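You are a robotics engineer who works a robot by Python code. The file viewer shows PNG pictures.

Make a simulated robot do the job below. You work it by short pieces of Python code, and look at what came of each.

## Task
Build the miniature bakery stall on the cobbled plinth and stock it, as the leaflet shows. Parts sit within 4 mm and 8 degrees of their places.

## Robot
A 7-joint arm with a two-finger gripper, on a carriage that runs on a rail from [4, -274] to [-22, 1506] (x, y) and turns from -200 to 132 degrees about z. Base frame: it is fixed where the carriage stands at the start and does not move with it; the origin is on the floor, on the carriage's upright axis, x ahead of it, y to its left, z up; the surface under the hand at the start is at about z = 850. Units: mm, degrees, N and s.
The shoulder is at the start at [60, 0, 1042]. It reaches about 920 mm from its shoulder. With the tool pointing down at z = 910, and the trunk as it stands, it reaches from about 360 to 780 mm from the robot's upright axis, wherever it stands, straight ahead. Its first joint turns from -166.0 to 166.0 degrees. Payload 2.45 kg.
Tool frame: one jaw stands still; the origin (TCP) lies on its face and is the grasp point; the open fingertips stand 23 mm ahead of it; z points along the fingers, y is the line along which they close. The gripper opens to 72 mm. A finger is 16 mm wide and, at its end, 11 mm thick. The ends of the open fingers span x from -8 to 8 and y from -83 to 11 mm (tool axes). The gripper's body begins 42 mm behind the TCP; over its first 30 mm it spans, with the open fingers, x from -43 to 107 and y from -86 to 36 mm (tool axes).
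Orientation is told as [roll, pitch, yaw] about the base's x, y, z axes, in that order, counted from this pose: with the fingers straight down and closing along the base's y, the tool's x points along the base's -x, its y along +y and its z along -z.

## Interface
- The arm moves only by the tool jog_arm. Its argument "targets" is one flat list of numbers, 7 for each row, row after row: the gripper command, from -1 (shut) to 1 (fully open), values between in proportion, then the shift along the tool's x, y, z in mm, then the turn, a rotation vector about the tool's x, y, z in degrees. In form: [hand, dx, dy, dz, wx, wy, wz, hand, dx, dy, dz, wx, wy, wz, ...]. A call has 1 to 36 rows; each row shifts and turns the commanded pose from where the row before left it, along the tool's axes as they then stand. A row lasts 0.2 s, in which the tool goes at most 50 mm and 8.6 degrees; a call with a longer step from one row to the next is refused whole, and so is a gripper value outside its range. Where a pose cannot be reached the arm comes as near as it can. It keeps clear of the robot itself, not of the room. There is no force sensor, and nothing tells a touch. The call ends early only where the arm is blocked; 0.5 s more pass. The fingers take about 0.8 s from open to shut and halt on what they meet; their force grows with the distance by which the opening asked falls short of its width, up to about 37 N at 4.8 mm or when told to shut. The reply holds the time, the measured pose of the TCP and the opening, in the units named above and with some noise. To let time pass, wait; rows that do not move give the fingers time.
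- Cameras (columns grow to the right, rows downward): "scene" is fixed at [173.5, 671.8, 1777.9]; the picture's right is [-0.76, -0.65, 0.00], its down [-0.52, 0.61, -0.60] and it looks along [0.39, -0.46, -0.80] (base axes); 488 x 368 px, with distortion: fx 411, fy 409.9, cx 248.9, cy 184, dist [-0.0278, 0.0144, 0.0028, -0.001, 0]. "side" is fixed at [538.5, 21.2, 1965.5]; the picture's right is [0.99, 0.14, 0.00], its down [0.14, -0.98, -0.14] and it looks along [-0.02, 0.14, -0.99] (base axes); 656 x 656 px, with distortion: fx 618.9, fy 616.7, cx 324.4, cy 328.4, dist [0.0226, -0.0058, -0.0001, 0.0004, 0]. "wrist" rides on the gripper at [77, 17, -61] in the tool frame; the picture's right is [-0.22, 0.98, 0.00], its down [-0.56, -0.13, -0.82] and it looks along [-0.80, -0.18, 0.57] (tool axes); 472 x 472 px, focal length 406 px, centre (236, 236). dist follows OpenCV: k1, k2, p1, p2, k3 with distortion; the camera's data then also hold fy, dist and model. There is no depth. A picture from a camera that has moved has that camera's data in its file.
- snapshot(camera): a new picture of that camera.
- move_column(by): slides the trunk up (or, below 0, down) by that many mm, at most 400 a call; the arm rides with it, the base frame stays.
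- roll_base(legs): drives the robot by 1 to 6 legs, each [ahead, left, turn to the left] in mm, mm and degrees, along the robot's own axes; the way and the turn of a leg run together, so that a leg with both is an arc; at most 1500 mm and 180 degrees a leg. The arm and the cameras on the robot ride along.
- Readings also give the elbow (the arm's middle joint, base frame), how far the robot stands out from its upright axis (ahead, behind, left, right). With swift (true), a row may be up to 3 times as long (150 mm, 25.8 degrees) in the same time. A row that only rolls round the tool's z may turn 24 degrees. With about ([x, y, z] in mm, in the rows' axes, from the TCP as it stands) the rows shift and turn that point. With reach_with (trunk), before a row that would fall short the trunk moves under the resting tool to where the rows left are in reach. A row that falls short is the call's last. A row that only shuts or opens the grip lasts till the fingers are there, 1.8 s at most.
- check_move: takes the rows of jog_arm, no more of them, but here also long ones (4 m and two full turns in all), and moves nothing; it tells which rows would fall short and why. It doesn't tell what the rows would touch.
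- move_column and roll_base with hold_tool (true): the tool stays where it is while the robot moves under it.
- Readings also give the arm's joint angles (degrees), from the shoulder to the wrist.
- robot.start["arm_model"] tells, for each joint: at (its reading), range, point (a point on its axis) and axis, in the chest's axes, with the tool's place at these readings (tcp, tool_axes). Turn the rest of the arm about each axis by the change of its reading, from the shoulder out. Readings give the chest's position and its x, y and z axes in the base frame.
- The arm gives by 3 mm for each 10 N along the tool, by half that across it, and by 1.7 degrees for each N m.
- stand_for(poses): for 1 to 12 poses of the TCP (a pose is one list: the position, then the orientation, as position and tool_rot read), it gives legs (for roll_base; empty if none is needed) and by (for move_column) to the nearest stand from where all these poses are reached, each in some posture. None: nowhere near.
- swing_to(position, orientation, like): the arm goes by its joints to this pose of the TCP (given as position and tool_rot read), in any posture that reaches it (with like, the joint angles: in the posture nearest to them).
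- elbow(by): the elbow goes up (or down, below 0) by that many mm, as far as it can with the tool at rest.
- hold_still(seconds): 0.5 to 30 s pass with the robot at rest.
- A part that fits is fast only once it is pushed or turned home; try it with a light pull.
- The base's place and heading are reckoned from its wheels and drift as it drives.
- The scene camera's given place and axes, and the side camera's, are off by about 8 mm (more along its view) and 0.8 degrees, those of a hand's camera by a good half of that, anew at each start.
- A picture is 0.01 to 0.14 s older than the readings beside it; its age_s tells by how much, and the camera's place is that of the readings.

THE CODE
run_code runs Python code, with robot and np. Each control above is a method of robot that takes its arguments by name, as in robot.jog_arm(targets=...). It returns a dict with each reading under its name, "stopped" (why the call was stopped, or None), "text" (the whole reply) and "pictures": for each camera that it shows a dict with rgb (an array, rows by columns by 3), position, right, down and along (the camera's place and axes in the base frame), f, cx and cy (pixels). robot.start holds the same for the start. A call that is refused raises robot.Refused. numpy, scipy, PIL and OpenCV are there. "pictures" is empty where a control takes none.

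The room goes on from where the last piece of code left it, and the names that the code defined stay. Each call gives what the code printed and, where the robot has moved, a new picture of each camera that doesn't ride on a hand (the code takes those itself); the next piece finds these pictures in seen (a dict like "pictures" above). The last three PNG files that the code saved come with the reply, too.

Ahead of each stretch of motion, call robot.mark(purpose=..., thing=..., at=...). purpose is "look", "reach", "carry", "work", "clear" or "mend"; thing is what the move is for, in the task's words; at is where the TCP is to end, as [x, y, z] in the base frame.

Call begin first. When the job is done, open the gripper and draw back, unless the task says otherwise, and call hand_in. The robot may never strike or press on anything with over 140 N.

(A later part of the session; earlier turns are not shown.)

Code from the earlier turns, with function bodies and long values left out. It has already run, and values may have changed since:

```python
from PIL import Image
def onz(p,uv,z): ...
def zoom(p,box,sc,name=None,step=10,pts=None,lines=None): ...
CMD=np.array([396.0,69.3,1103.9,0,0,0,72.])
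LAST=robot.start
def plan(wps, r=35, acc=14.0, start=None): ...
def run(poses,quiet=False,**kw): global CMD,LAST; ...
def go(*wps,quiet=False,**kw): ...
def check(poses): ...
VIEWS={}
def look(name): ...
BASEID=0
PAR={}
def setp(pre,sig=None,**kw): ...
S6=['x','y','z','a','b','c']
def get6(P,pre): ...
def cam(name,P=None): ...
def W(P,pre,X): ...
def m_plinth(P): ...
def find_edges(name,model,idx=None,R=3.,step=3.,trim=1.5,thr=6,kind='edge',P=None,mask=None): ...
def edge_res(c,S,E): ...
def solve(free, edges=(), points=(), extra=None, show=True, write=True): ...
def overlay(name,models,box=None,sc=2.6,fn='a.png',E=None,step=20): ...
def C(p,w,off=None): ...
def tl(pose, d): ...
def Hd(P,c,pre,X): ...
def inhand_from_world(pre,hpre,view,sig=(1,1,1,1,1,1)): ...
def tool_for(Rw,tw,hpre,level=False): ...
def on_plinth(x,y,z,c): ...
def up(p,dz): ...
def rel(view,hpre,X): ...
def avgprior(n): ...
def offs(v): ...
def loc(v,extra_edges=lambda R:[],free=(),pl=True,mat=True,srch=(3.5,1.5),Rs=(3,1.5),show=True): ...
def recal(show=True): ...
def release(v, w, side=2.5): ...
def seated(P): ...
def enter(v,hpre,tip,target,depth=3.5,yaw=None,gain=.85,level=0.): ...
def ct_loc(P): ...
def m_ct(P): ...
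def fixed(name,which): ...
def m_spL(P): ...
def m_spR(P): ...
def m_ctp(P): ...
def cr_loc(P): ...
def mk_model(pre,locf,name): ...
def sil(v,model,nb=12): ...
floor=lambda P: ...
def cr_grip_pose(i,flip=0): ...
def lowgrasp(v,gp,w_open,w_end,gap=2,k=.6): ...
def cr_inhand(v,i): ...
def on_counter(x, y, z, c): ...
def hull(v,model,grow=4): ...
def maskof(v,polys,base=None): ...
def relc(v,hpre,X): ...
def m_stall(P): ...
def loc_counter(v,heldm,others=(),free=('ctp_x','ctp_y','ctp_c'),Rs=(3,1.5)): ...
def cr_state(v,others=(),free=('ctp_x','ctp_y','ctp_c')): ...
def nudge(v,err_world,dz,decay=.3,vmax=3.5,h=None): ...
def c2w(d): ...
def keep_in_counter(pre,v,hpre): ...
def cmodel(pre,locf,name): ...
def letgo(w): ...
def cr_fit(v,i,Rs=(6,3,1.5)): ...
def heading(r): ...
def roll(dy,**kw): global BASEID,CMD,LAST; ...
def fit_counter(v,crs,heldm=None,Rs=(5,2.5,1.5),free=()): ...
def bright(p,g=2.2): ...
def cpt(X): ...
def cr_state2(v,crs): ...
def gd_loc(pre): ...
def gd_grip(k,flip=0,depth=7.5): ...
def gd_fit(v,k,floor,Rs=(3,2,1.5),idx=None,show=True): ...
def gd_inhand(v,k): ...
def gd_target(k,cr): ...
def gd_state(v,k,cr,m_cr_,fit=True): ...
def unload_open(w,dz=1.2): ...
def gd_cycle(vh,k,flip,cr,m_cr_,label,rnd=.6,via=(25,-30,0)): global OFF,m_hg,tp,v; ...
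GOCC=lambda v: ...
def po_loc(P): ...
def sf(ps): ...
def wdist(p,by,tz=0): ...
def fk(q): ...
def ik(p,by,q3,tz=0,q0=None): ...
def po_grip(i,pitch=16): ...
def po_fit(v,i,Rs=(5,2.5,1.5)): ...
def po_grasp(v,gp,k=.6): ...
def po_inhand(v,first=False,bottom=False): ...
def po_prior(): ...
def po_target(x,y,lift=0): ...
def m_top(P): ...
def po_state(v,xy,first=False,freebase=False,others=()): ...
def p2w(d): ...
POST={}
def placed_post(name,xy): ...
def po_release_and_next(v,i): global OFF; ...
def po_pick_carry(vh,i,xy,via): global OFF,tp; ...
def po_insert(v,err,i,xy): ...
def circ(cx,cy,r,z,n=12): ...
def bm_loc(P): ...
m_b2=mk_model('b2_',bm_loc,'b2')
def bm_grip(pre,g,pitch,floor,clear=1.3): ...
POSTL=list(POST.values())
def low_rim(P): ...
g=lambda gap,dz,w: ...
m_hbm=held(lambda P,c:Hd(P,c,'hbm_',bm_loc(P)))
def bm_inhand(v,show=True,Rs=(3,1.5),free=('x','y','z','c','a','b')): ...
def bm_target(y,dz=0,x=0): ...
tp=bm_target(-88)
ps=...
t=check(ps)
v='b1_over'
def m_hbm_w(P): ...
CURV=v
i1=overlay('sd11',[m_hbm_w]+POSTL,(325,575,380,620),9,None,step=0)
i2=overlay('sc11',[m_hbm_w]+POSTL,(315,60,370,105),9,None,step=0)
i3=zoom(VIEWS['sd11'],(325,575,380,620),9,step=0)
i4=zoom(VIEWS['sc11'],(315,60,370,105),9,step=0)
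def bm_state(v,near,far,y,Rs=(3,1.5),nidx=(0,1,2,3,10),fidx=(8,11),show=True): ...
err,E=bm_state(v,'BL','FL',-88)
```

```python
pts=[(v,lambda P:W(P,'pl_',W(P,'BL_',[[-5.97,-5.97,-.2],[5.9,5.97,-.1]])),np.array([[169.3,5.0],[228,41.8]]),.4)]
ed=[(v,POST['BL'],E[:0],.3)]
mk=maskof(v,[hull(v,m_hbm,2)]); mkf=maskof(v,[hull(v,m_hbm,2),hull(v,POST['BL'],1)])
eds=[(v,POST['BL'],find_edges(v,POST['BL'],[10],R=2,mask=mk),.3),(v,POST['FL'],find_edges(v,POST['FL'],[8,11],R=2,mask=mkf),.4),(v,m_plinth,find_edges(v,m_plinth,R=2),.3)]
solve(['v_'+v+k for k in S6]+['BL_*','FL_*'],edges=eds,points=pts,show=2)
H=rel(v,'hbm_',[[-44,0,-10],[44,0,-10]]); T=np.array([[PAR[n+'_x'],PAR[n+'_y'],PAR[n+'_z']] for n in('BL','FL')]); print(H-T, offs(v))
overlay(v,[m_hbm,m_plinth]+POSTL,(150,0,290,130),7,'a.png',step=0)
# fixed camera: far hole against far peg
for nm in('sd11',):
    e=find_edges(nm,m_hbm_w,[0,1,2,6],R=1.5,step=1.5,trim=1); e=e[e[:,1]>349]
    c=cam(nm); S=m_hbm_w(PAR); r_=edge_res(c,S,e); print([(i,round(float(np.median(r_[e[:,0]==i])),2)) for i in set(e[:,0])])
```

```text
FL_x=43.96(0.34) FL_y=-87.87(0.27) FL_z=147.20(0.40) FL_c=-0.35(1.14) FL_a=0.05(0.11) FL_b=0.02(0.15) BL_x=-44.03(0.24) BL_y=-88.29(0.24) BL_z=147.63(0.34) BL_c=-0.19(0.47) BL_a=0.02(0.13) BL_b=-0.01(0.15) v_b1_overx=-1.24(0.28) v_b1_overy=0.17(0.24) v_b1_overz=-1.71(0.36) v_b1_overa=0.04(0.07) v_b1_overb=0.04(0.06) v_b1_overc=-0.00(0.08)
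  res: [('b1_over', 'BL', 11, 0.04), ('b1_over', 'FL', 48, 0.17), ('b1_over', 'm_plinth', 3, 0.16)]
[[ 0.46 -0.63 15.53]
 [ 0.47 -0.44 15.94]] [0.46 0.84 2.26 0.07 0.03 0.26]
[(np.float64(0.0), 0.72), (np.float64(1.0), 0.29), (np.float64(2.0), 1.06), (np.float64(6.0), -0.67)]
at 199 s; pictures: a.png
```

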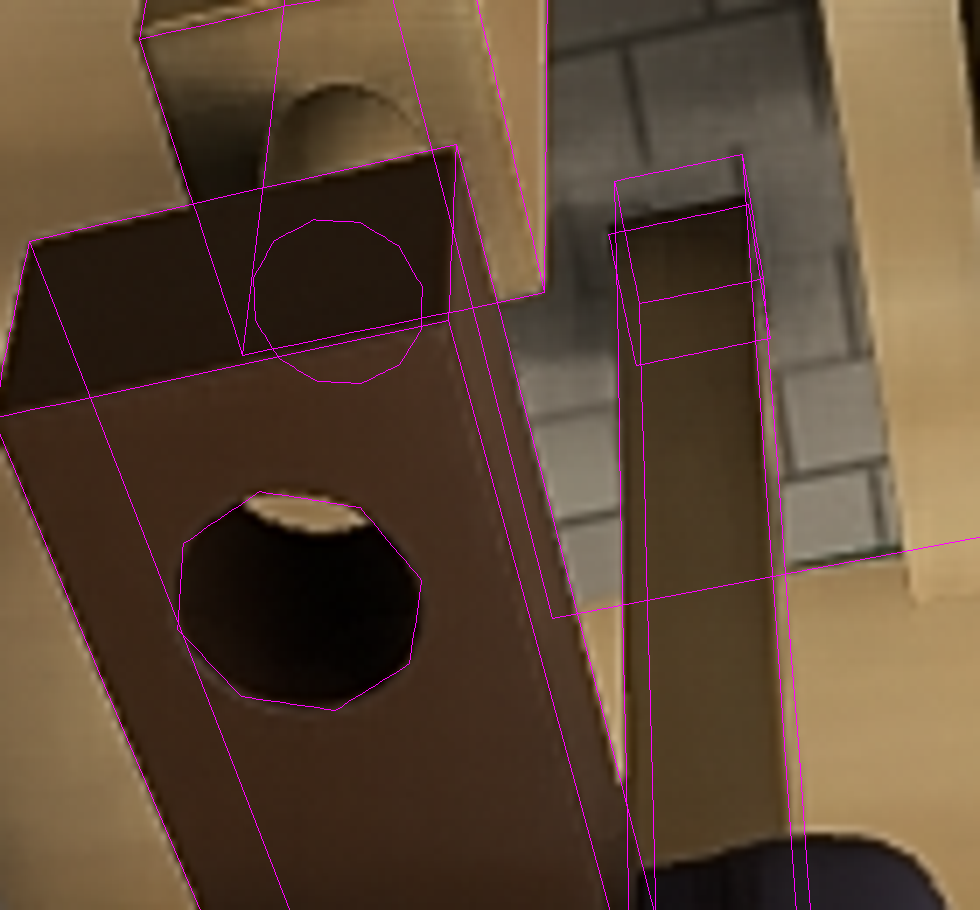

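```python
err=(H-T).mean(0)
robot.mark(purpose='work',thing='beam',at=list(map(float,tp[:3])))
nudge(v,p2w(err),-(err[2]-4)+.6,decay=.3,vmax=5,h=3)
v='b1_in'; look(v); avgprior(v); print(offs(v))
e=bm_inhand(v)
print(rel(v,'hbm_',[[-44,0,-10],[44,0,-10]])-T)
overlay(v,[m_hbm,m_plinth]+POSTL,(140,0,290,130),6.5,'a.png',step=0)
```

```text
nudge [-0.37  0.39] -11.132679370926391
t 200.0 rows 3 meas [ 558.7 -217.4 1051.1    0.2    0.     5.2   12.9] meas-cmd [ 0.31 -0.02  2.24  0.11 -0.01  0.29  7.9 ]
b1_in cam in tool [ 76.85  17.55 -61.14] age 0.017
[ 0.49  0.19  2.46  0.03 -0.1   0.22]
hbm_x=18.83(0.07) hbm_y=-6.34(0.06) hbm_z=-16.68(0.14) hbm_a=-0.03(0.17) hbm_b=-0.03(0.09) hbm_c=-0.32(0.06)
  res: [('b1_in', 'hbm', 248, 0.15)]
[[ 0.18 -0.88  4.51]
 [ 0.19 -0.68  5.13]]
at 200 s; pictures: scene, side, a.png
```

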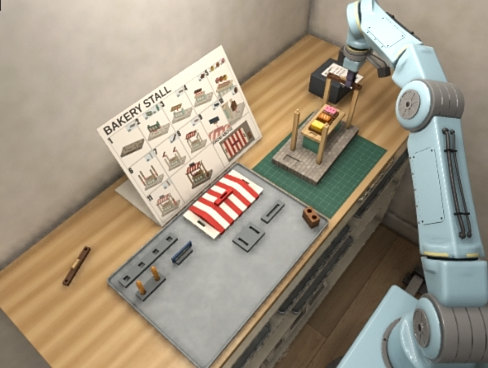

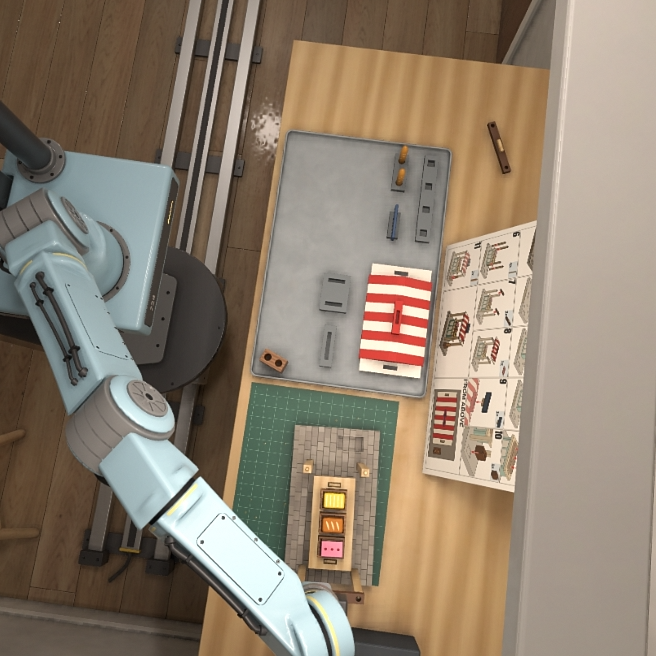

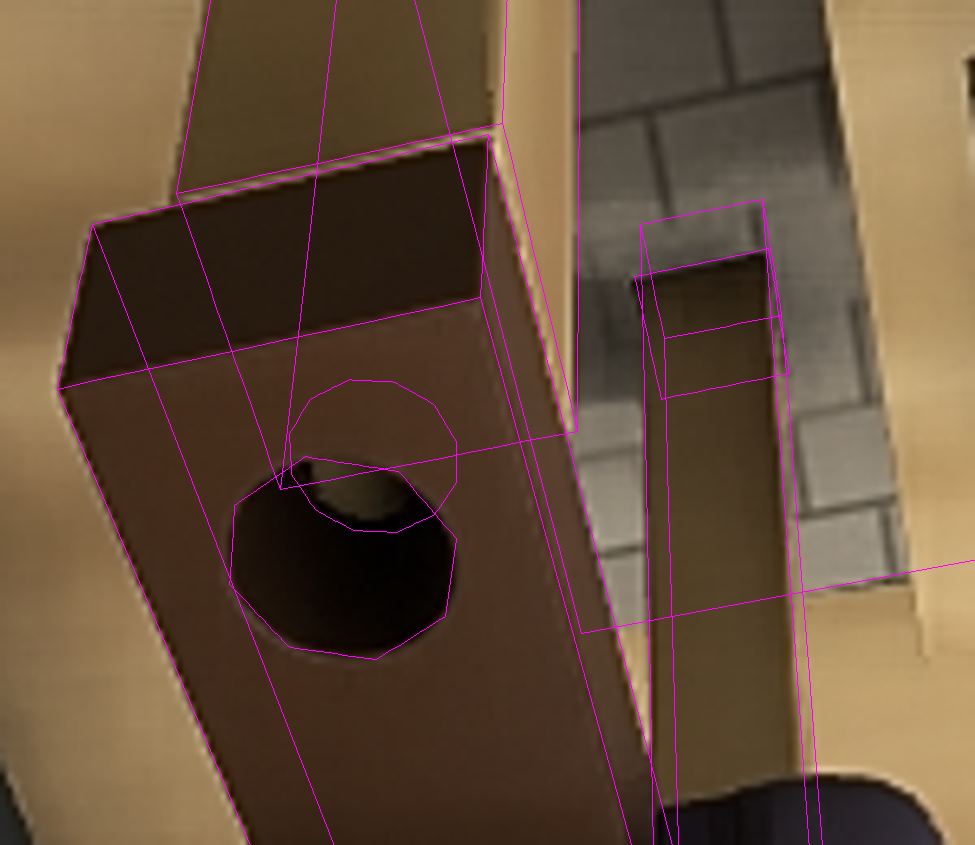

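```python
q=CMD+[0,.45,-7.8,0,0,0,0]; go((q,4.5))
v='b1_seat'; look(v); avgprior(v); print(offs(v))
setp('hbm_',b=(0,.5),z=(-16.6,1)); e=bm_inhand(v)
print(rel(v,'hbm_',[[-44,0,-10],[44,0,-10]])-T)
overlay(v,[m_hbm,m_plinth]+POSTL,(140,0,290,130),6.5,'a.png',step=0)
fixed('sd11','side'); fixed('sc11','scene'); CURV=v
i1=overlay('sd11',[m_hbm_w]+POSTL,(325,575,380,620),9,None,step=0); i2=overlay('sc11',[m_hbm_w]+POSTL,(315,60,370,105),9,None,step=0)
i3=zoom(VIEWS['sd11'],(325,575,380,620),9,step=0); i4=zoom(VIEWS['sc11'],(315,60,370,105),9,step=0)
Image.fromarray(np.vstack([np.hstack([i1,i2]),np.hstack([i3,i4])])).save('c.png')
```

```text
t 200.8 rows 2 meas [ 556.7 -218.1 1046.3    0.    -0.1    5.1   12.9] meas-cmd [-1.69 -1.17  5.24 -0.09 -0.11  0.19  7.9 ]
b1_seat cam in tool [ 75.56  17.29 -61.43] age 0.017
[-0.88 -1.01  5.57 -0.16 -0.16  0.13]
hbm_x=18.78(0.07) hbm_y=-6.21(0.07) hbm_z=-16.23(0.19) hbm_a=-0.15(0.17) hbm_b=-0.67(0.17) hbm_c=-0.15(0.07)
  res: [('b1_seat', 'hbm', 248, 0.14)]
[[-1.17 -1.59 -0.21]
 [-1.17 -1.26  1.47]]
at 201 s; pictures: scene, side, a.png, c.png
```

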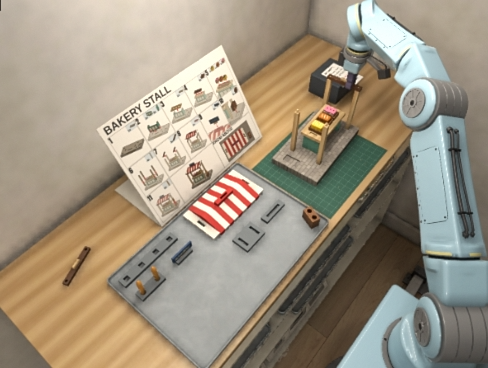

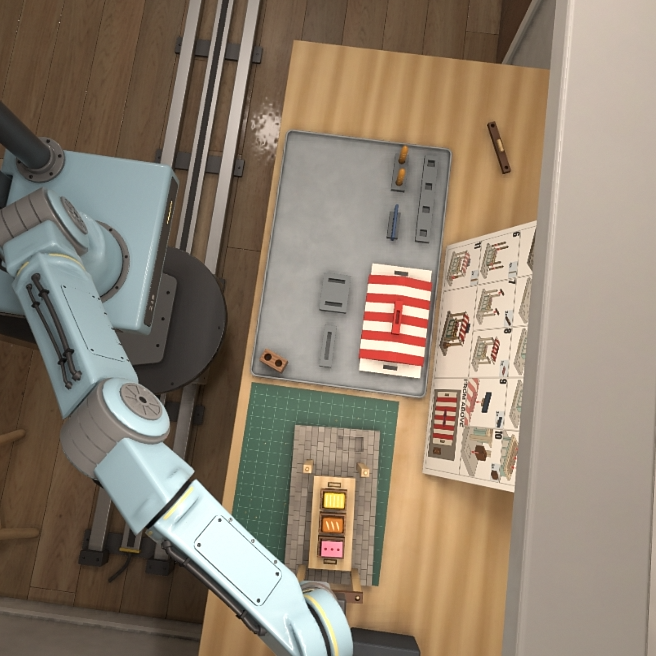

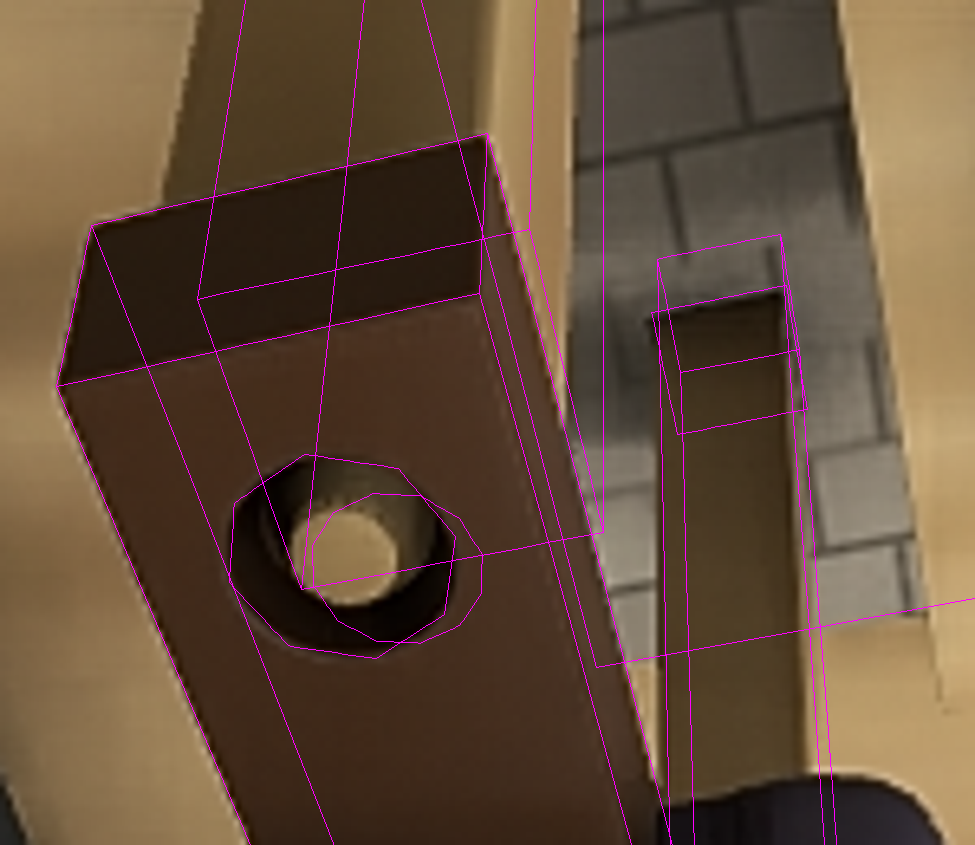

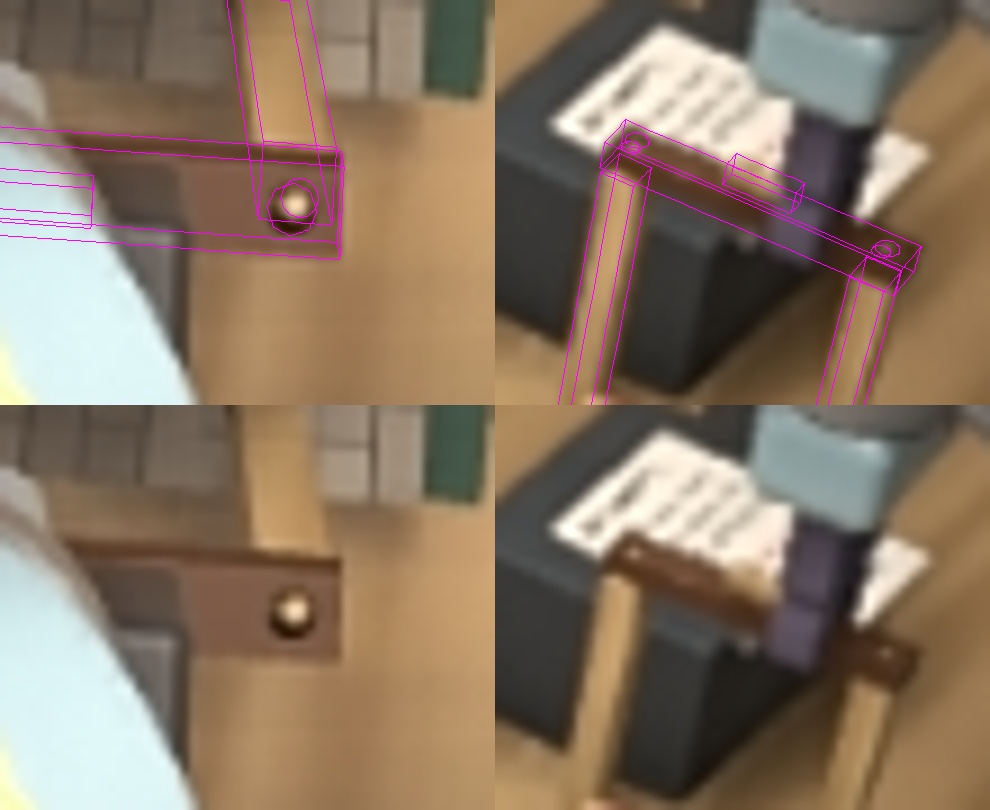

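```python
c=cam('sd11'); cs_=cam('sc11')
zoom(VIEWS['sd11'],(420,40,600,300),3.6,'a.png',step=20)
zoom(VIEWS['sc11'],(0,20,280,368),3,'b.png',step=20)
for uv in([548.5,70],[536,221],[513,491],[500,620]): print(uv,onz(c,uv,849.5))
for uv in([0,271],[115,186],[240,91],[310,34]): print(uv,onz(cs_,uv,849.5))
```

```text
[548.5, 70] [870.34 769.41 849.5 ]
[536, 221] [875.75 457.09 849.5 ]
[513, 491] [881.1  -45.15 849.5 ]
[500, 620] [ 879.08 -261.01  849.5 ]
[0, 271] [925.67 723.26 849.5 ]
[115, 186] [918.61 375.49 849.5 ]
[240, 91] [ 919.54 -161.43  849.5 ]
[310, 34] [ 937.24 -603.43  849.5 ]
at 201 s; pictures: a.png, b.png
```

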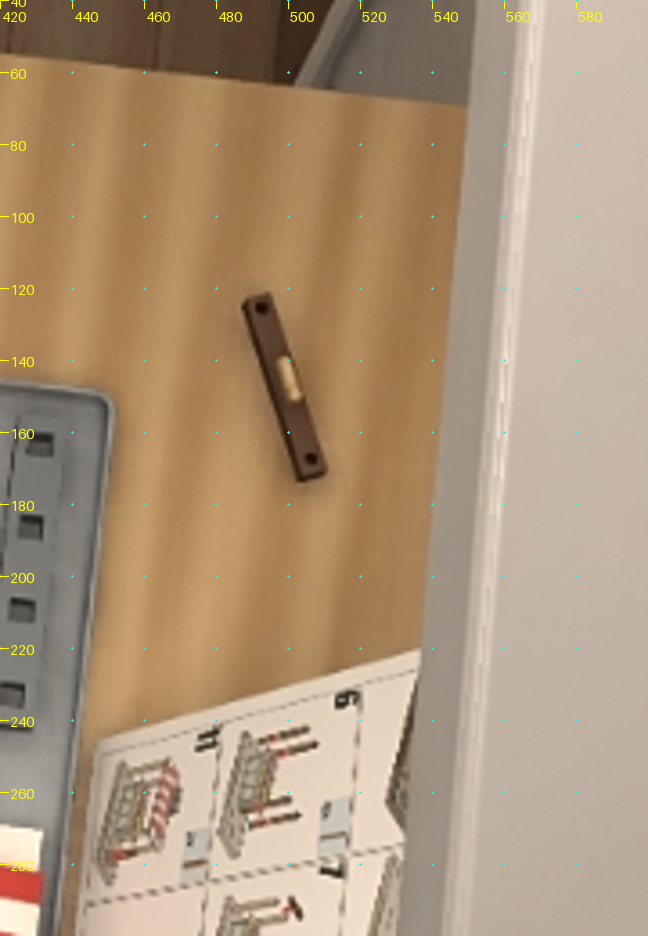

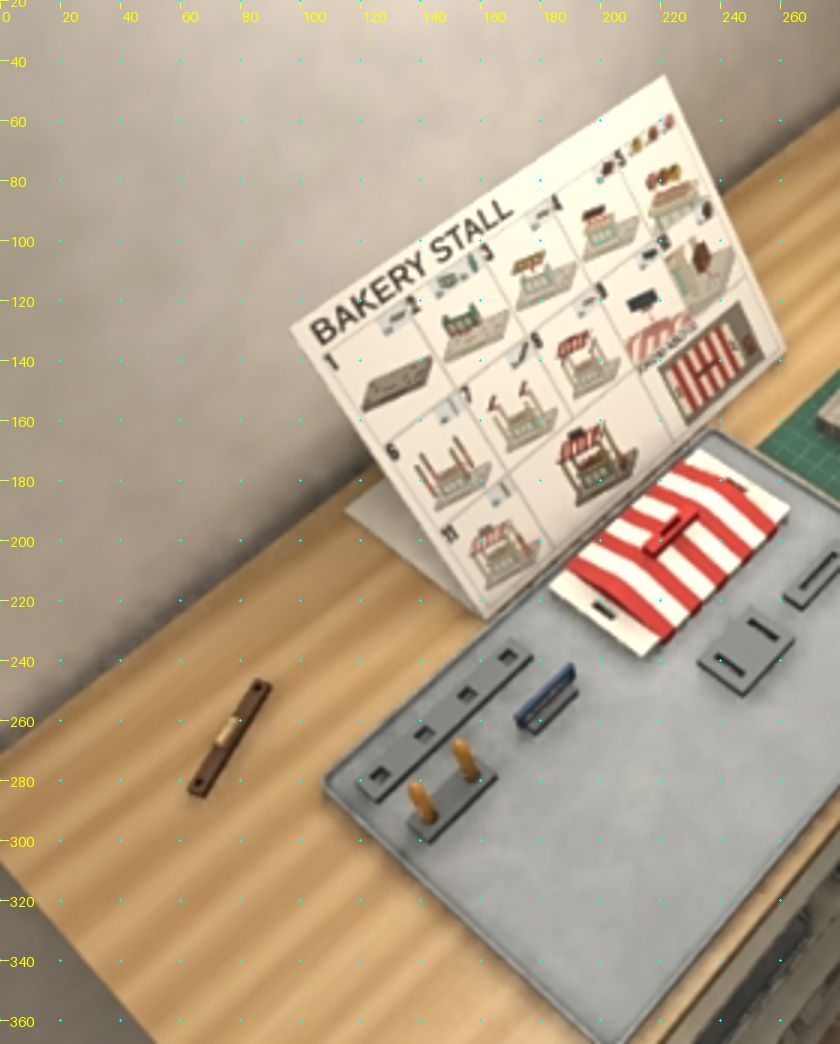

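```python
v='b1_seat'
setp('BML_',x=(0,1.5),y=(-88,1.5),z=(157.4,.5),c=(0,1),a=(0,.5),b=(0,.2))
m_BML=lambda P:W(P,'pl_',W(P,'BML_',bm_loc(P))); m_BML.__name__='BML'
q=CMD+[.3,.4,3.2,0,0,0,0]; q2=q.copy(); q2[6]=26
a=tl(q2,[0,4,0])+[0,0,4,0,0,0,0]; b=a+[0,40,44,0,4,14,10]
ps=plan([(a,6,1.5),(a+[0,2,24,0,0,0,2],20,12),(b,30)],start=q2); print(np.round(ps,0)); print(check(np.vstack([q,q2,ps])))
gp=bm_grip('b2_',18,20,849.5,1.5); h=up(tl(gp,[6,17,0]),28); print(gp,h,[(by,round(wdist(gp,by)),round(wdist(h,by))) for by in(520,560,600)])
robot.mark(purpose='clear',thing='beam',at=list(map(float,b[:3])))
run([q,q2],quiet=True); run(ps)
robot.mark(purpose='reach',thing='beam',at=list(map(float,gp[:3])))
roll(320)
```

```text
[[ 558. -213. 1049.    0.    0.    5.   26.]
 [ 558. -211. 1064.    0.    0.    5.   27.]
 [ 558. -200. 1078.    0.    1.    9.   30.]
 [ 558. -187. 1085.    0.    3.   14.   33.]
 [ 558. -177. 1090.    0.    4.   17.   35.]
 [ 558. -173. 1092.    0.    4.   19.   36.]]
every row is in reach
[789.99 578.76 874.32   0.    20.   112.5 ] [776.44 567.05 904.38   0.    20.   112.5 ] [(520, 723, 709), (560, 718, 705), (600, 716, 703)]
t 203.1 rows 6 meas [ 556.3 -171.1 1093.7    0.     4.    19.3   35.8] meas-cmd [-2.05  1.45  1.43 -0.09 -0.01  0.39 -0.2 ]
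t 205.4 None chest [  -9.2  569.5 1043.8] 0.2062639151900622 tcp moved [ -2.9 323.6   0.7   0.    0.    0.1   0. ] meas-cmd [-1.6  -0.24  2.13 -0.09 -0.01  0.32 -0.2 ]
at 205 s; pictures: scene, side
```

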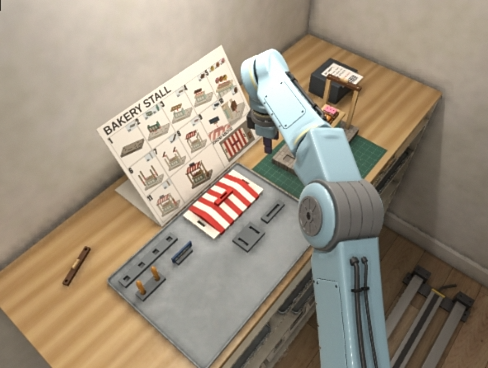

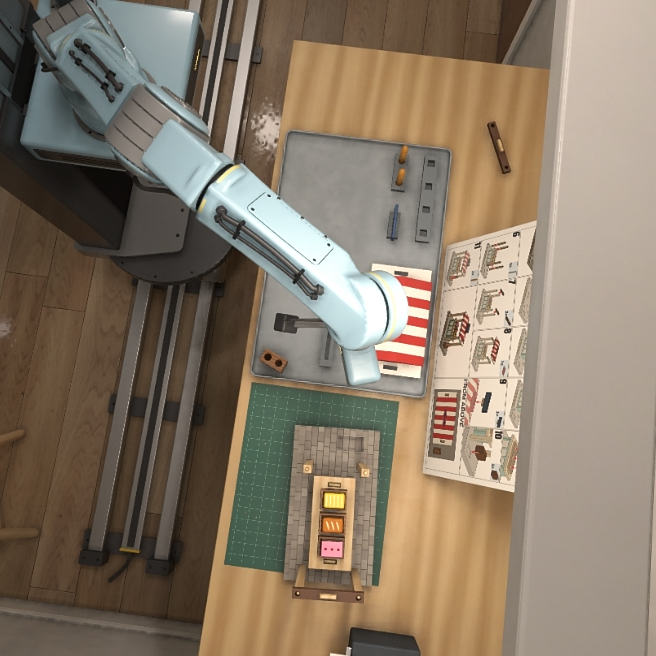

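```python
look('roll3'); avgprior('roll3'); zoom(VIEWS['roll3'],(0,0,472,472),2,'b.png',step=50)
BY=569.5
OFF=np.array([0,0,1,0,0,0])
ps=plan([(C([630,430,1020,0,14,78],36),46,80),(C(up(h,26)+[-22,-18,0,0,0,-3],36),36,14),(C(h,36),16)])
t=check(ps); print(len(ps),max(wdist(p,BY) for p in ps),t); assert 'every row' in t
run(ps); v='b2_hover'; look(v); avgprior(v); print(offs(v))
overlay(v,[m_b2],None,2,'a.png')
```

```text
roll3 cam in tool [ 77.48  17.77 -60.84] age 0.044
17 703.8064741142374 every row is in reach
t 209.9 rows 17 meas [773.4 567.7 902.7  -0.2  20.1 112.7  35.8] meas-cmd [-3.04  0.65 -0.68 -0.2   0.1   0.2  -0.2 ]
b2_hover cam in tool [ 76.71  18.63 -61.98] age 0.025
[-4.15  1.69 -0.38 -0.27  0.08  0.13]
at 210 s; pictures: scene, side, b.png, a.png
```

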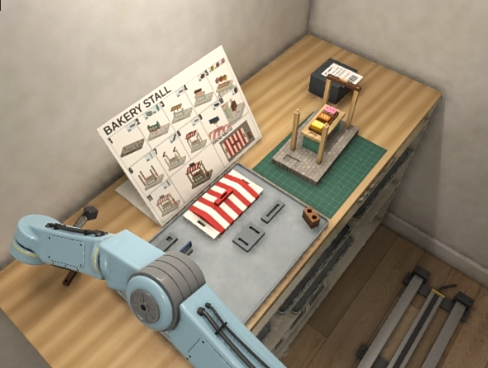

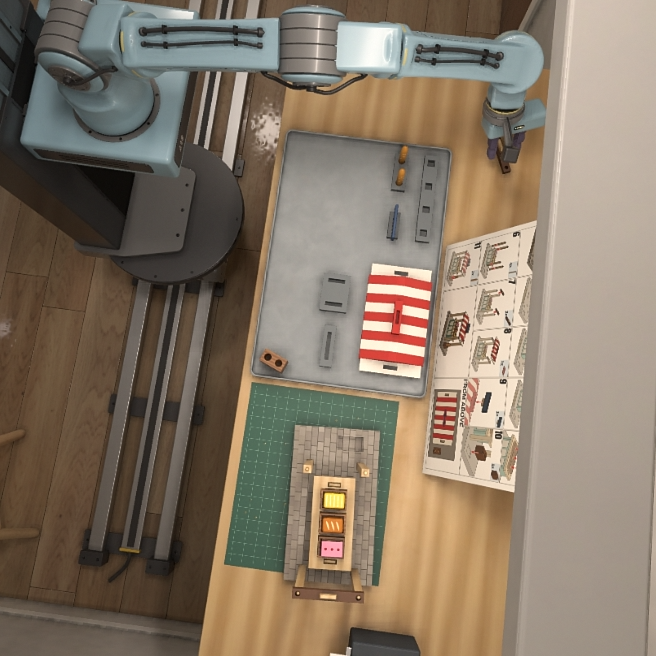

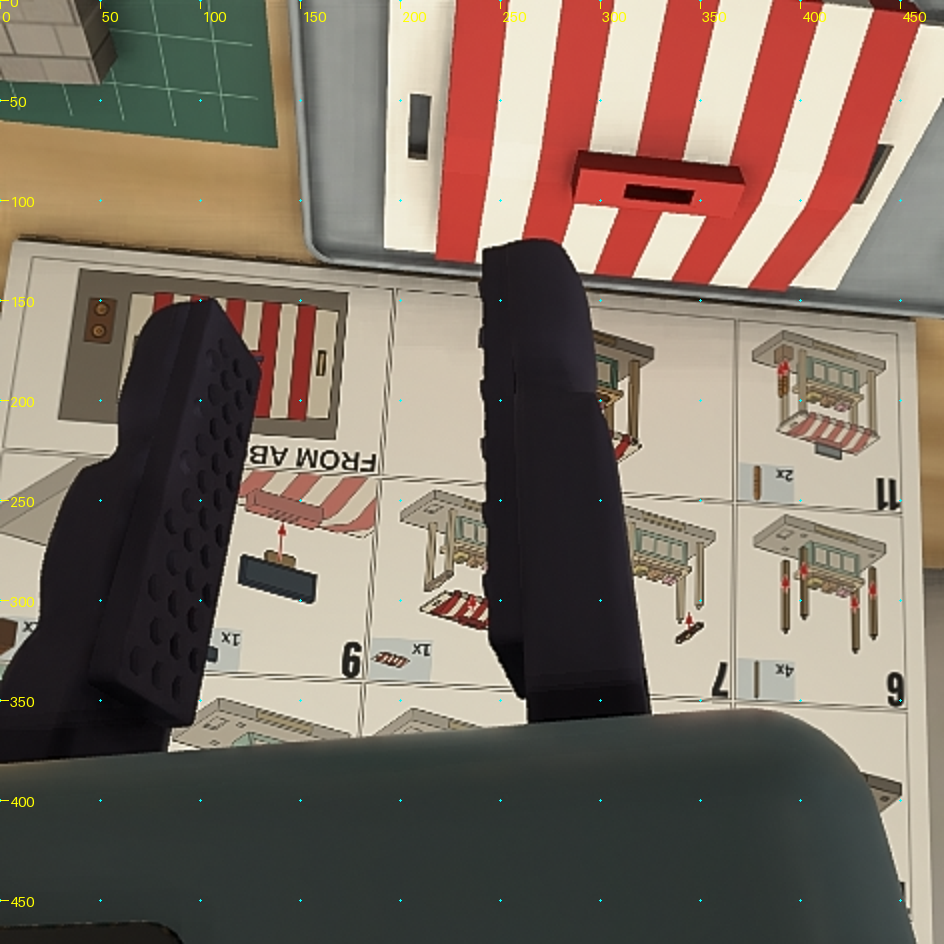

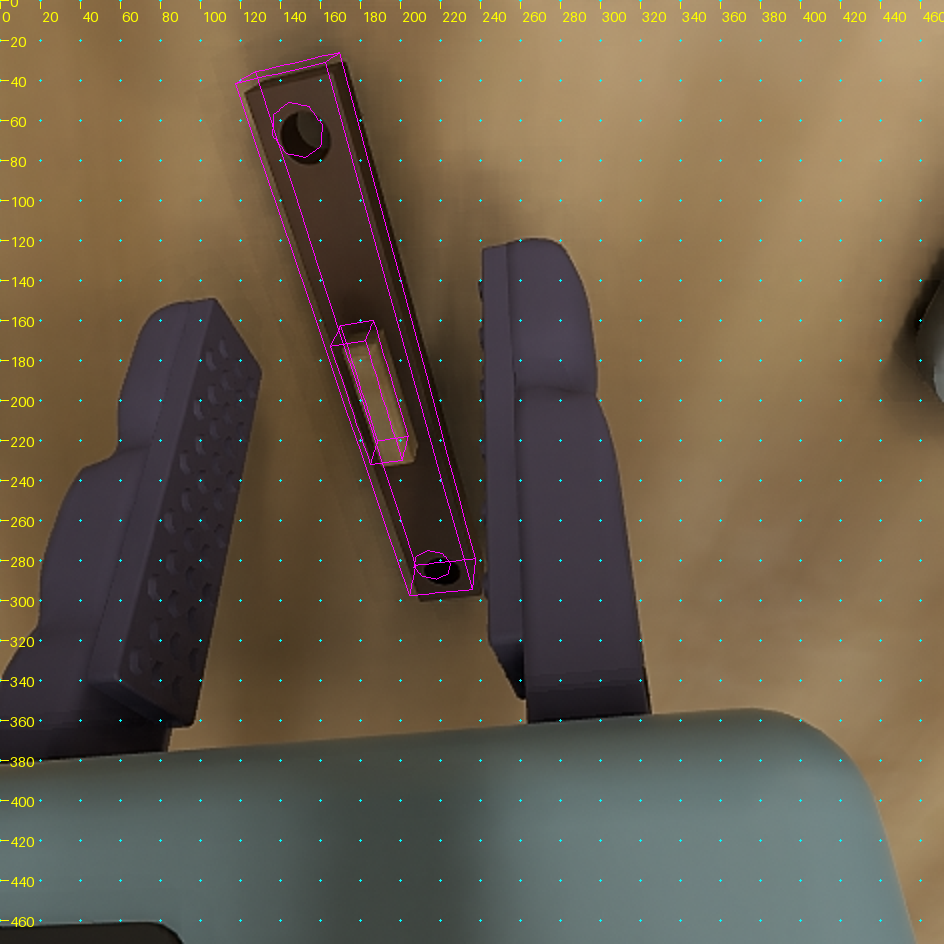

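```python
v='b2_hover'; PAR['b2_x']-=1.2
mk=np.zeros((472,472),np.uint8); mk[115:,240:]=1
for R_ in (4,2.5,1.5):
    e=find_edges(v,m_b2,[0,1,6,7,19]+list(range(24,40)),R=R_,mask=mk,trim=.5,step=2,thr=3)
    solve(['b2_x','b2_y','b2_z','b2_c'],edges=[(v,m_b2,e,.3)],show=R_==1.5)
overlay(v,[m_b2],(100,10,270,310),3.3,'a.png',E=e)
fixed('sd12','side'); fixed('sc12','scene')
e=find_edges('sd12',m_BML,[0,1,2,3],R=1.5,step=1.5,trim=1); solve(['BML_x','BML_y','BML_c'],edges=[('sd12',m_BML,e,.3)])
overlay('sd12',[m_BML]+POSTL,(280,560,385,620),9,'b.png',step=0,E=e)
```

```text
b2_x=789.05(0.03) b2_y=592.54(0.03) b2_z=860.46(0.07) b2_c=113.02(0.04)
  res: [('b2_hover', 'b2', 348, 0.22)]
BML_x=0.04(0.14) BML_y=-88.99(0.18) BML_c=0.02(0.33)
  res: [('sd12', 'BML', 92, 0.3)]
at 210 s; pictures: a.png, b.png
```

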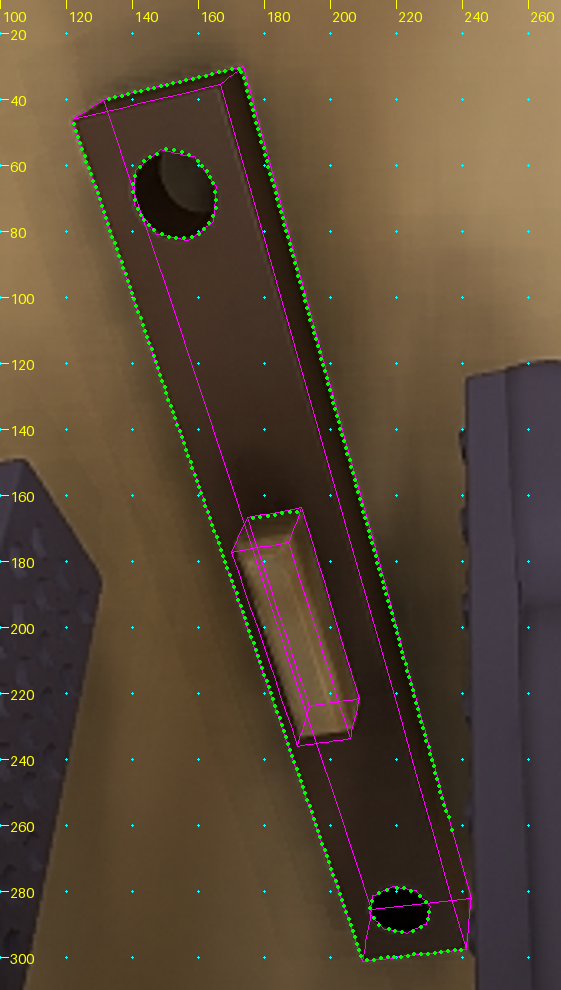

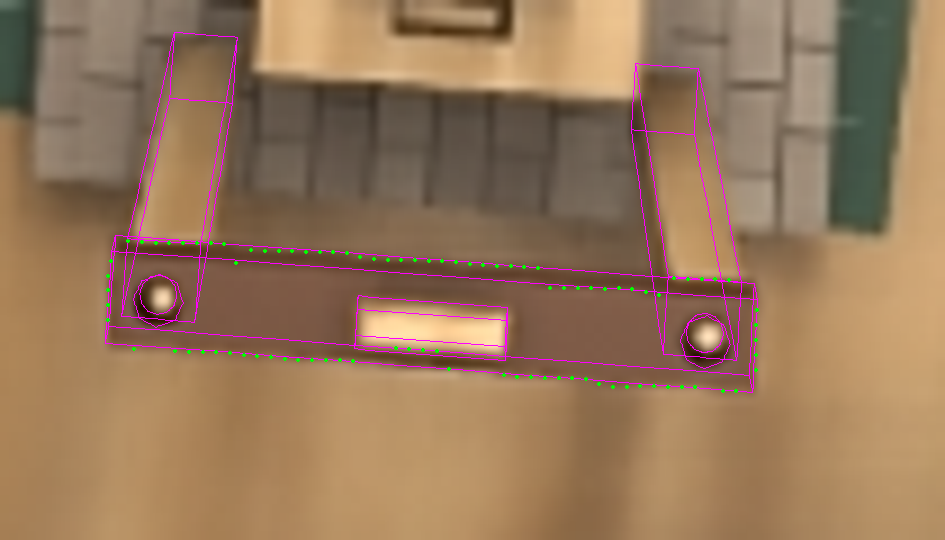

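```python
v='b2_hover'
gp=bm_grip('b2_',18,20,850.2,1.2); print(gp)
off=offs(v)*.7; g=lambda gap,dz,w:C(up(tl(gp,[0,gap,0]),dz),w,off)
ps=plan([(g(5,16,28),14,5),(g(3,4,24),12,2),(g(.4,0,22),5)]); q=ps[-1].copy(); q[6]=5
t=check(np.vstack([ps,q])); print(t,wdist(q,BY)); assert 'every row' in t
robot.mark(purpose='reach',thing='beam',at=list(map(float,gp[:3])))
run(np.vstack([ps,q]))
v='b2_grip'; look(v); avgprior(v); print(offs(v),LAST['width'])
inhand_from_world('b2_','hbm_',v)
overlay(v,[m_hbm],(130,0,330,320),3.2,'a.png')
```

```text
[788.16 579.3  874.72   0.    20.   113.02]
every row is in reach 718.4358422583701
t 211.6 rows 5 meas [787.5 577.7 876.   -0.2  20.1 113.1  12.6] meas-cmd [-3.19 -0.26  1.01 -0.39  0.16  0.17  7.6 ]
b2_grip cam in tool [ 77.83  17.66 -61.88] age 0.043
[-3.57  0.51  1.49 -0.47  0.11 -0.  ] 12.6
hbm_ [ 16.96  -7.21 -10.89   0.27 -20.05  -0.01]
at 212 s; pictures: scene, side, a.png
```

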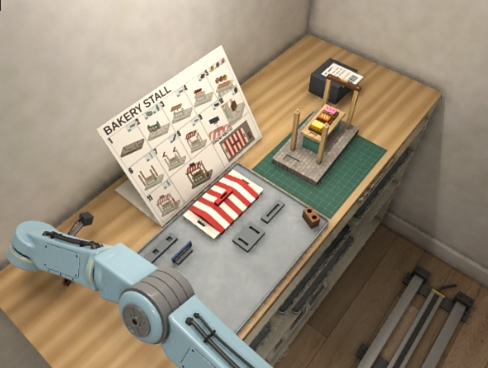

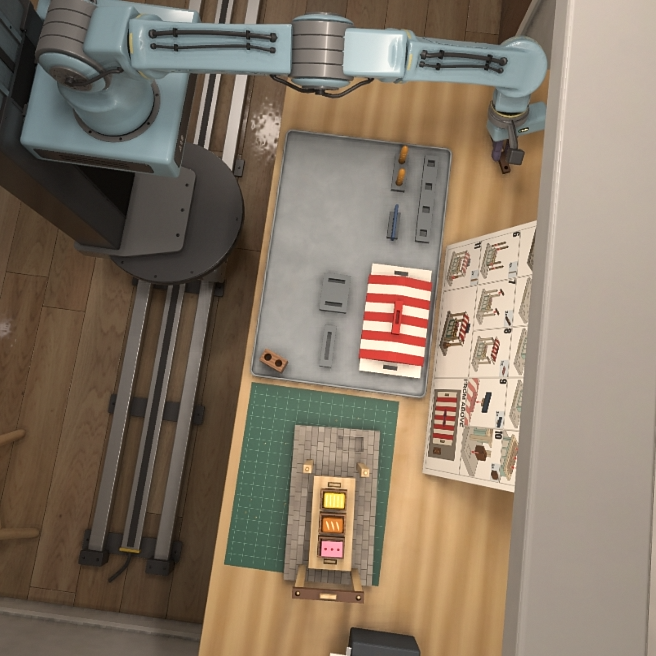

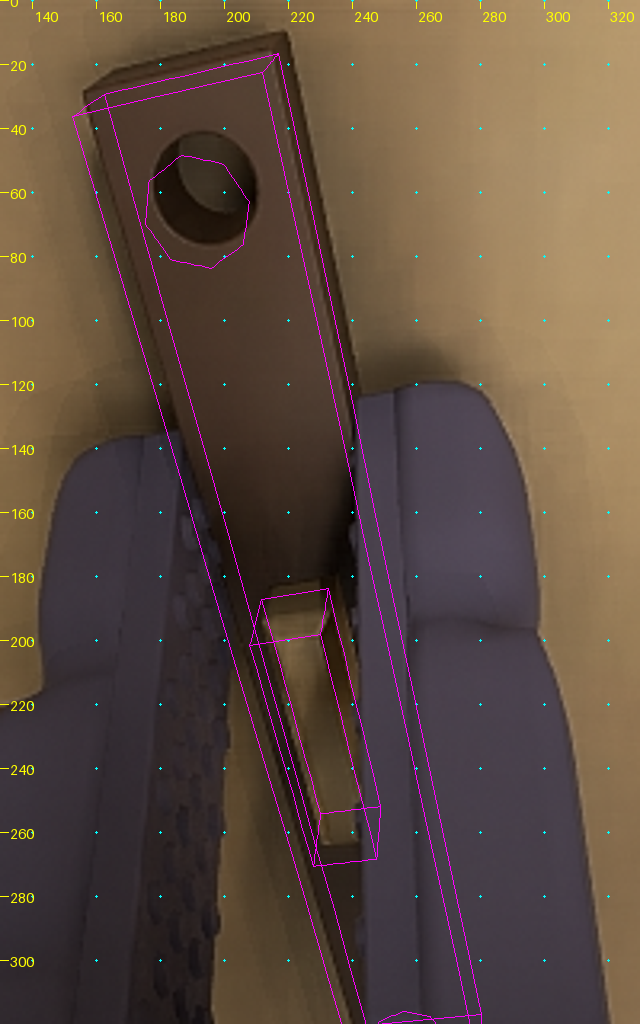

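```python
setp('hbm_',x=(16,1.5),y=(-6.3,.4),z=(-11.5,1),a=(0,.4),b=(-20.05,.15),c=(-.2,.3))
e=bm_inhand(v,Rs=(6,3,1.5)); overlay(v,[m_hbm],(130,0,330,320),3.2,'a.png',E=e)
res=np.median(np.abs(edge_res(cam(v),m_hbm(PAR,cam(v)),e))); assert res<.35
tp=bm_target(88); print(tp)
OFF=np.array([0,1.2,.8,0,0,0]); DY=-320
pre=C(tp,5)+[.0146*DY,-DY+55,36,0,0,0,0]
ps=plan([(up(CMD,14)+[-2,0,0,0,0,0,0],12,7),(CMD+[-50,-15,95,0,0,-16,0],36,45),(np.r_[630,460,1045,0,20,45,5],46,60),(pre,40)])
t=check(ps); print(len(ps),max(wdist(p,BY) for p in ps),t); print(np.round(ps[:,:6],0).tolist()); assert 'every row' in t
robot.mark(purpose='carry',thing='beam',at=list(map(float,tp[:3]))); run(ps)
roll(DY)
v='roll4'; look(v); avgprior(v)
overlay(v,[m_hbm,m_plinth]+POSTL,None,2,'b.png')
```

```text
hbm_x=15.38(0.12) hbm_y=-6.01(0.08) hbm_z=-10.94(0.24) hbm_a=-0.35(0.22) hbm_b=-20.06(0.12) hbm_c=-0.13(0.07)
  res: [('b2_grip', 'hbm', 263, 0.15)]
[ 553.38  -40.4  1045.3     0.41   20.06    4.62]
18 717.098485250235 every row is in reach
[[789.0, 578.0, 885.0, 0.0, 20.0, 113.0], [780.0, 575.0, 904.0, 0.0, 20.0, 110.0], [763.0, 570.0, 932.0, 0.0, 20.0, 104.0], [745.0, 562.0, 958.0, 0.0, 20.0, 98.0], [728.0, 550.0, 976.0, 0.0, 20.0, 91.0], [712.0, 536.0, 990.0, 0.0, 20.0, 83.0], [695.0, 520.0, 1001.0, 0.0, 20.0, 75.0], [678.0, 505.0, 1013.0, 0.0, 20.0, 67.0], [661.0, 489.0, 1024.0, 0.0, 20.0, 60.0], [645.0, 472.0, 1034.0, 0.0, 20.0, 52.0], [630.0, 454.0, 1043.0, 0.0, 20.0, 45.0], [615.0, 435.0, 1051.0, 0.0, 20.0, 37.0], [601.0, 414.0, 1058.0, 0.0, 20.0, 30.0], [587.0, 393.0, 1064.0, 0.0, 20.0, 23.0], [573.0, 371.0, 1070.0, 0.0, 20.0, 17.0], [560.0, 351.0, 1075.0, 0.0, 20.0, 10.0], [552.0, 339.0, 1079.0, 0.0, 20.0, 6.0], [549.0, 333.0, 1081.0, 0.0, 20.0, 5.0]]
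t 215.7 rows 18 meas [ 546.4  330.5 1081.7    0.4   19.9    4.9   12.6] meas-cmd [-2.31 -2.9   1.2  -0.01 -0.16  0.28  7.6 ]
t 217.9 None chest [  -3.9  257.3 1044.7] 0.017188733338262707 tcp moved [   3.2 -312.9    0.1    0.     0.    -0.1    0. ] meas-cmd [-3.02 -1.96  1.3  -0.01 -0.16  0.37  7.6 ]
roll4 cam in tool [ 77.51  18.43 -61.58] age 0.038
at 218 s; pictures: scene, side, a.png, b.png
```

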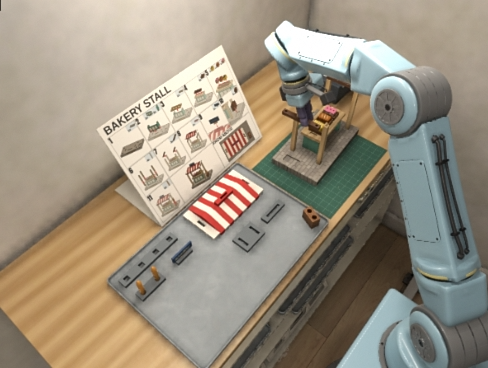

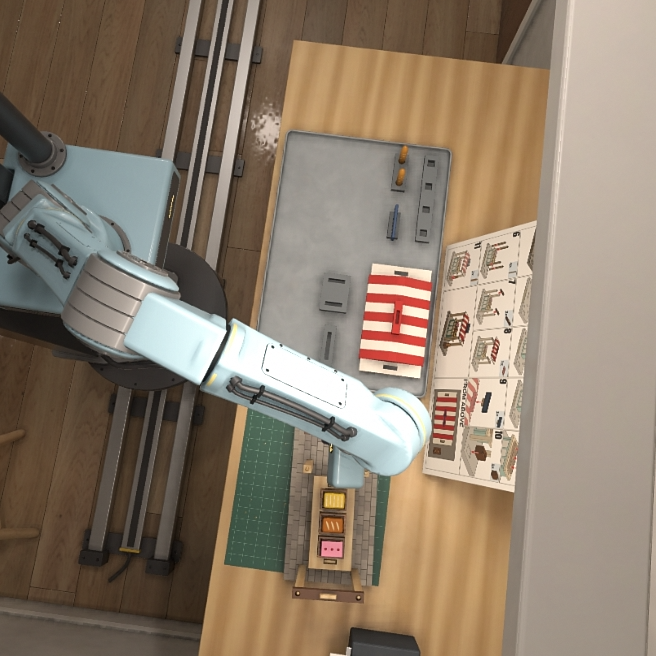

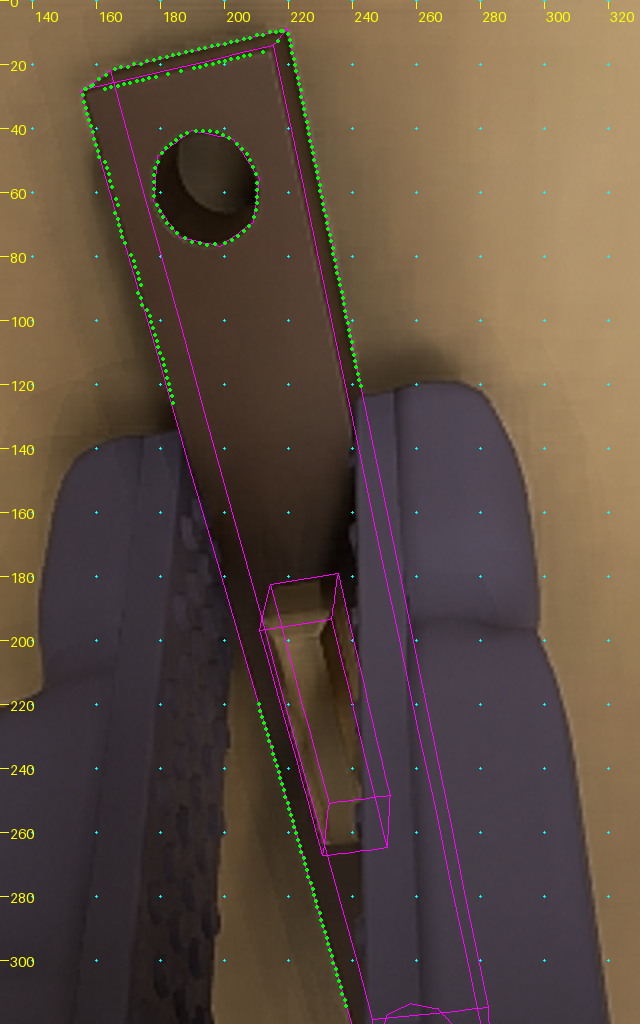

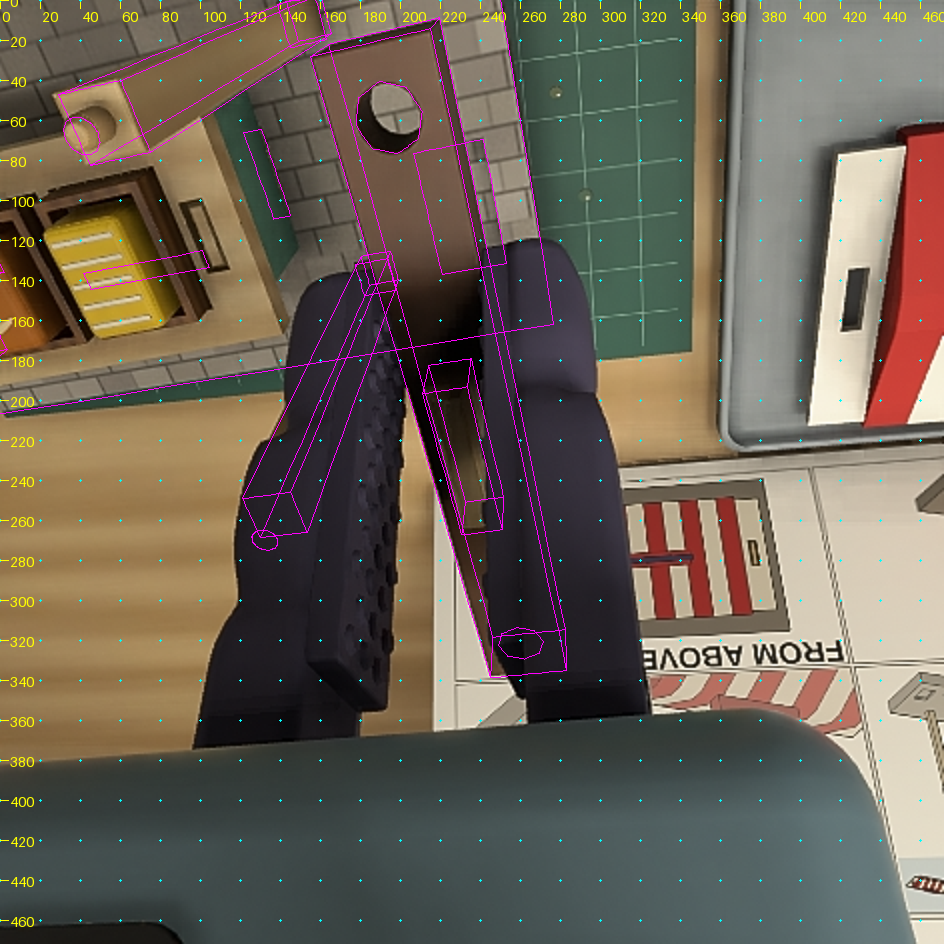

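```python
v='roll4'; BY=257.3; e=bm_inhand(v)
p=VIEWS[v]; p['occ']=[hull(v,m_hbm,3),hull(v,m_stall),hull(v,m_top),hull(v,POST['BR'],3),hull(v,POST['FR'],3)]; p.pop('_m',None)
loc(v,free=['base%dx'%BASEID,'base%dy'%BASEID]);
tp=bm_target(88); o=offs(v); OFF=np.r_[o[:3]*.4+np.r_[get6(PAR,'base%d'%BASEID)[:2]*.6,.5],o[3:]*.7]; print(OFF)
ps=plan([(C(bm_target(100,27),5),24,12),(C(bm_target(88,18),5),12,3),(C(bm_target(88,13.5),5),6)])
t=check(ps); print(len(ps),t); assert 'every row' in t
run(ps); v='b2_over'; look(v); avgprior(v); print(offs(v))
overlay(v,[m_hbm,m_plinth]+POSTL,(120,0,320,200),4.5,'a.png',step=0)
zoom(bright(VIEWS[v],1.3),(150,0,290,130),7,'b.png')
```

```text
hbm_x=15.82(0.11) hbm_y=-6.18(0.07) hbm_z=-11.49(0.22) hbm_a=0.16(0.21) hbm_b=-19.79(0.12) hbm_c=-0.03(0.07)
  res: [('roll4', 'hbm', 263, 0.17)]
base4x=0.07(0.54) base4y=0.82(0.52)
  res: [('roll4', 'm_plinth', 95, 0.11), ('roll4', 'm_mat', 101, 0.18)]
  tex 4 med px [0.16 0.23]
  true [ 550.06   18.73 1082.64    0.27   19.84    4.77] true-cmd [-2.56 -0.83  2.14 -0.15 -0.22  0.34] v [-0.14 -0.47  0.22 -0.03 -0.01 -0.01] sd [0.45 0.45 0.23 0.06 0.07 0.03]
[-0.98  0.16  1.36 -0.1  -0.15  0.24]
5 every row is in reach
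t 220.1 rows 5 meas [ 551.3  -40.8 1059.     0.1   19.6    4.8   12.6] meas-cmd [-2.73 -0.54  0.99  0.15 -0.34  0.63  7.6 ]
b2_over cam in tool [ 77.61  17.36 -61.29] age 0.033
[-2.34 -0.19  1.16 -0.04 -0.38  0.42]
at 220 s; pictures: scene, side, a.png, b.png
```

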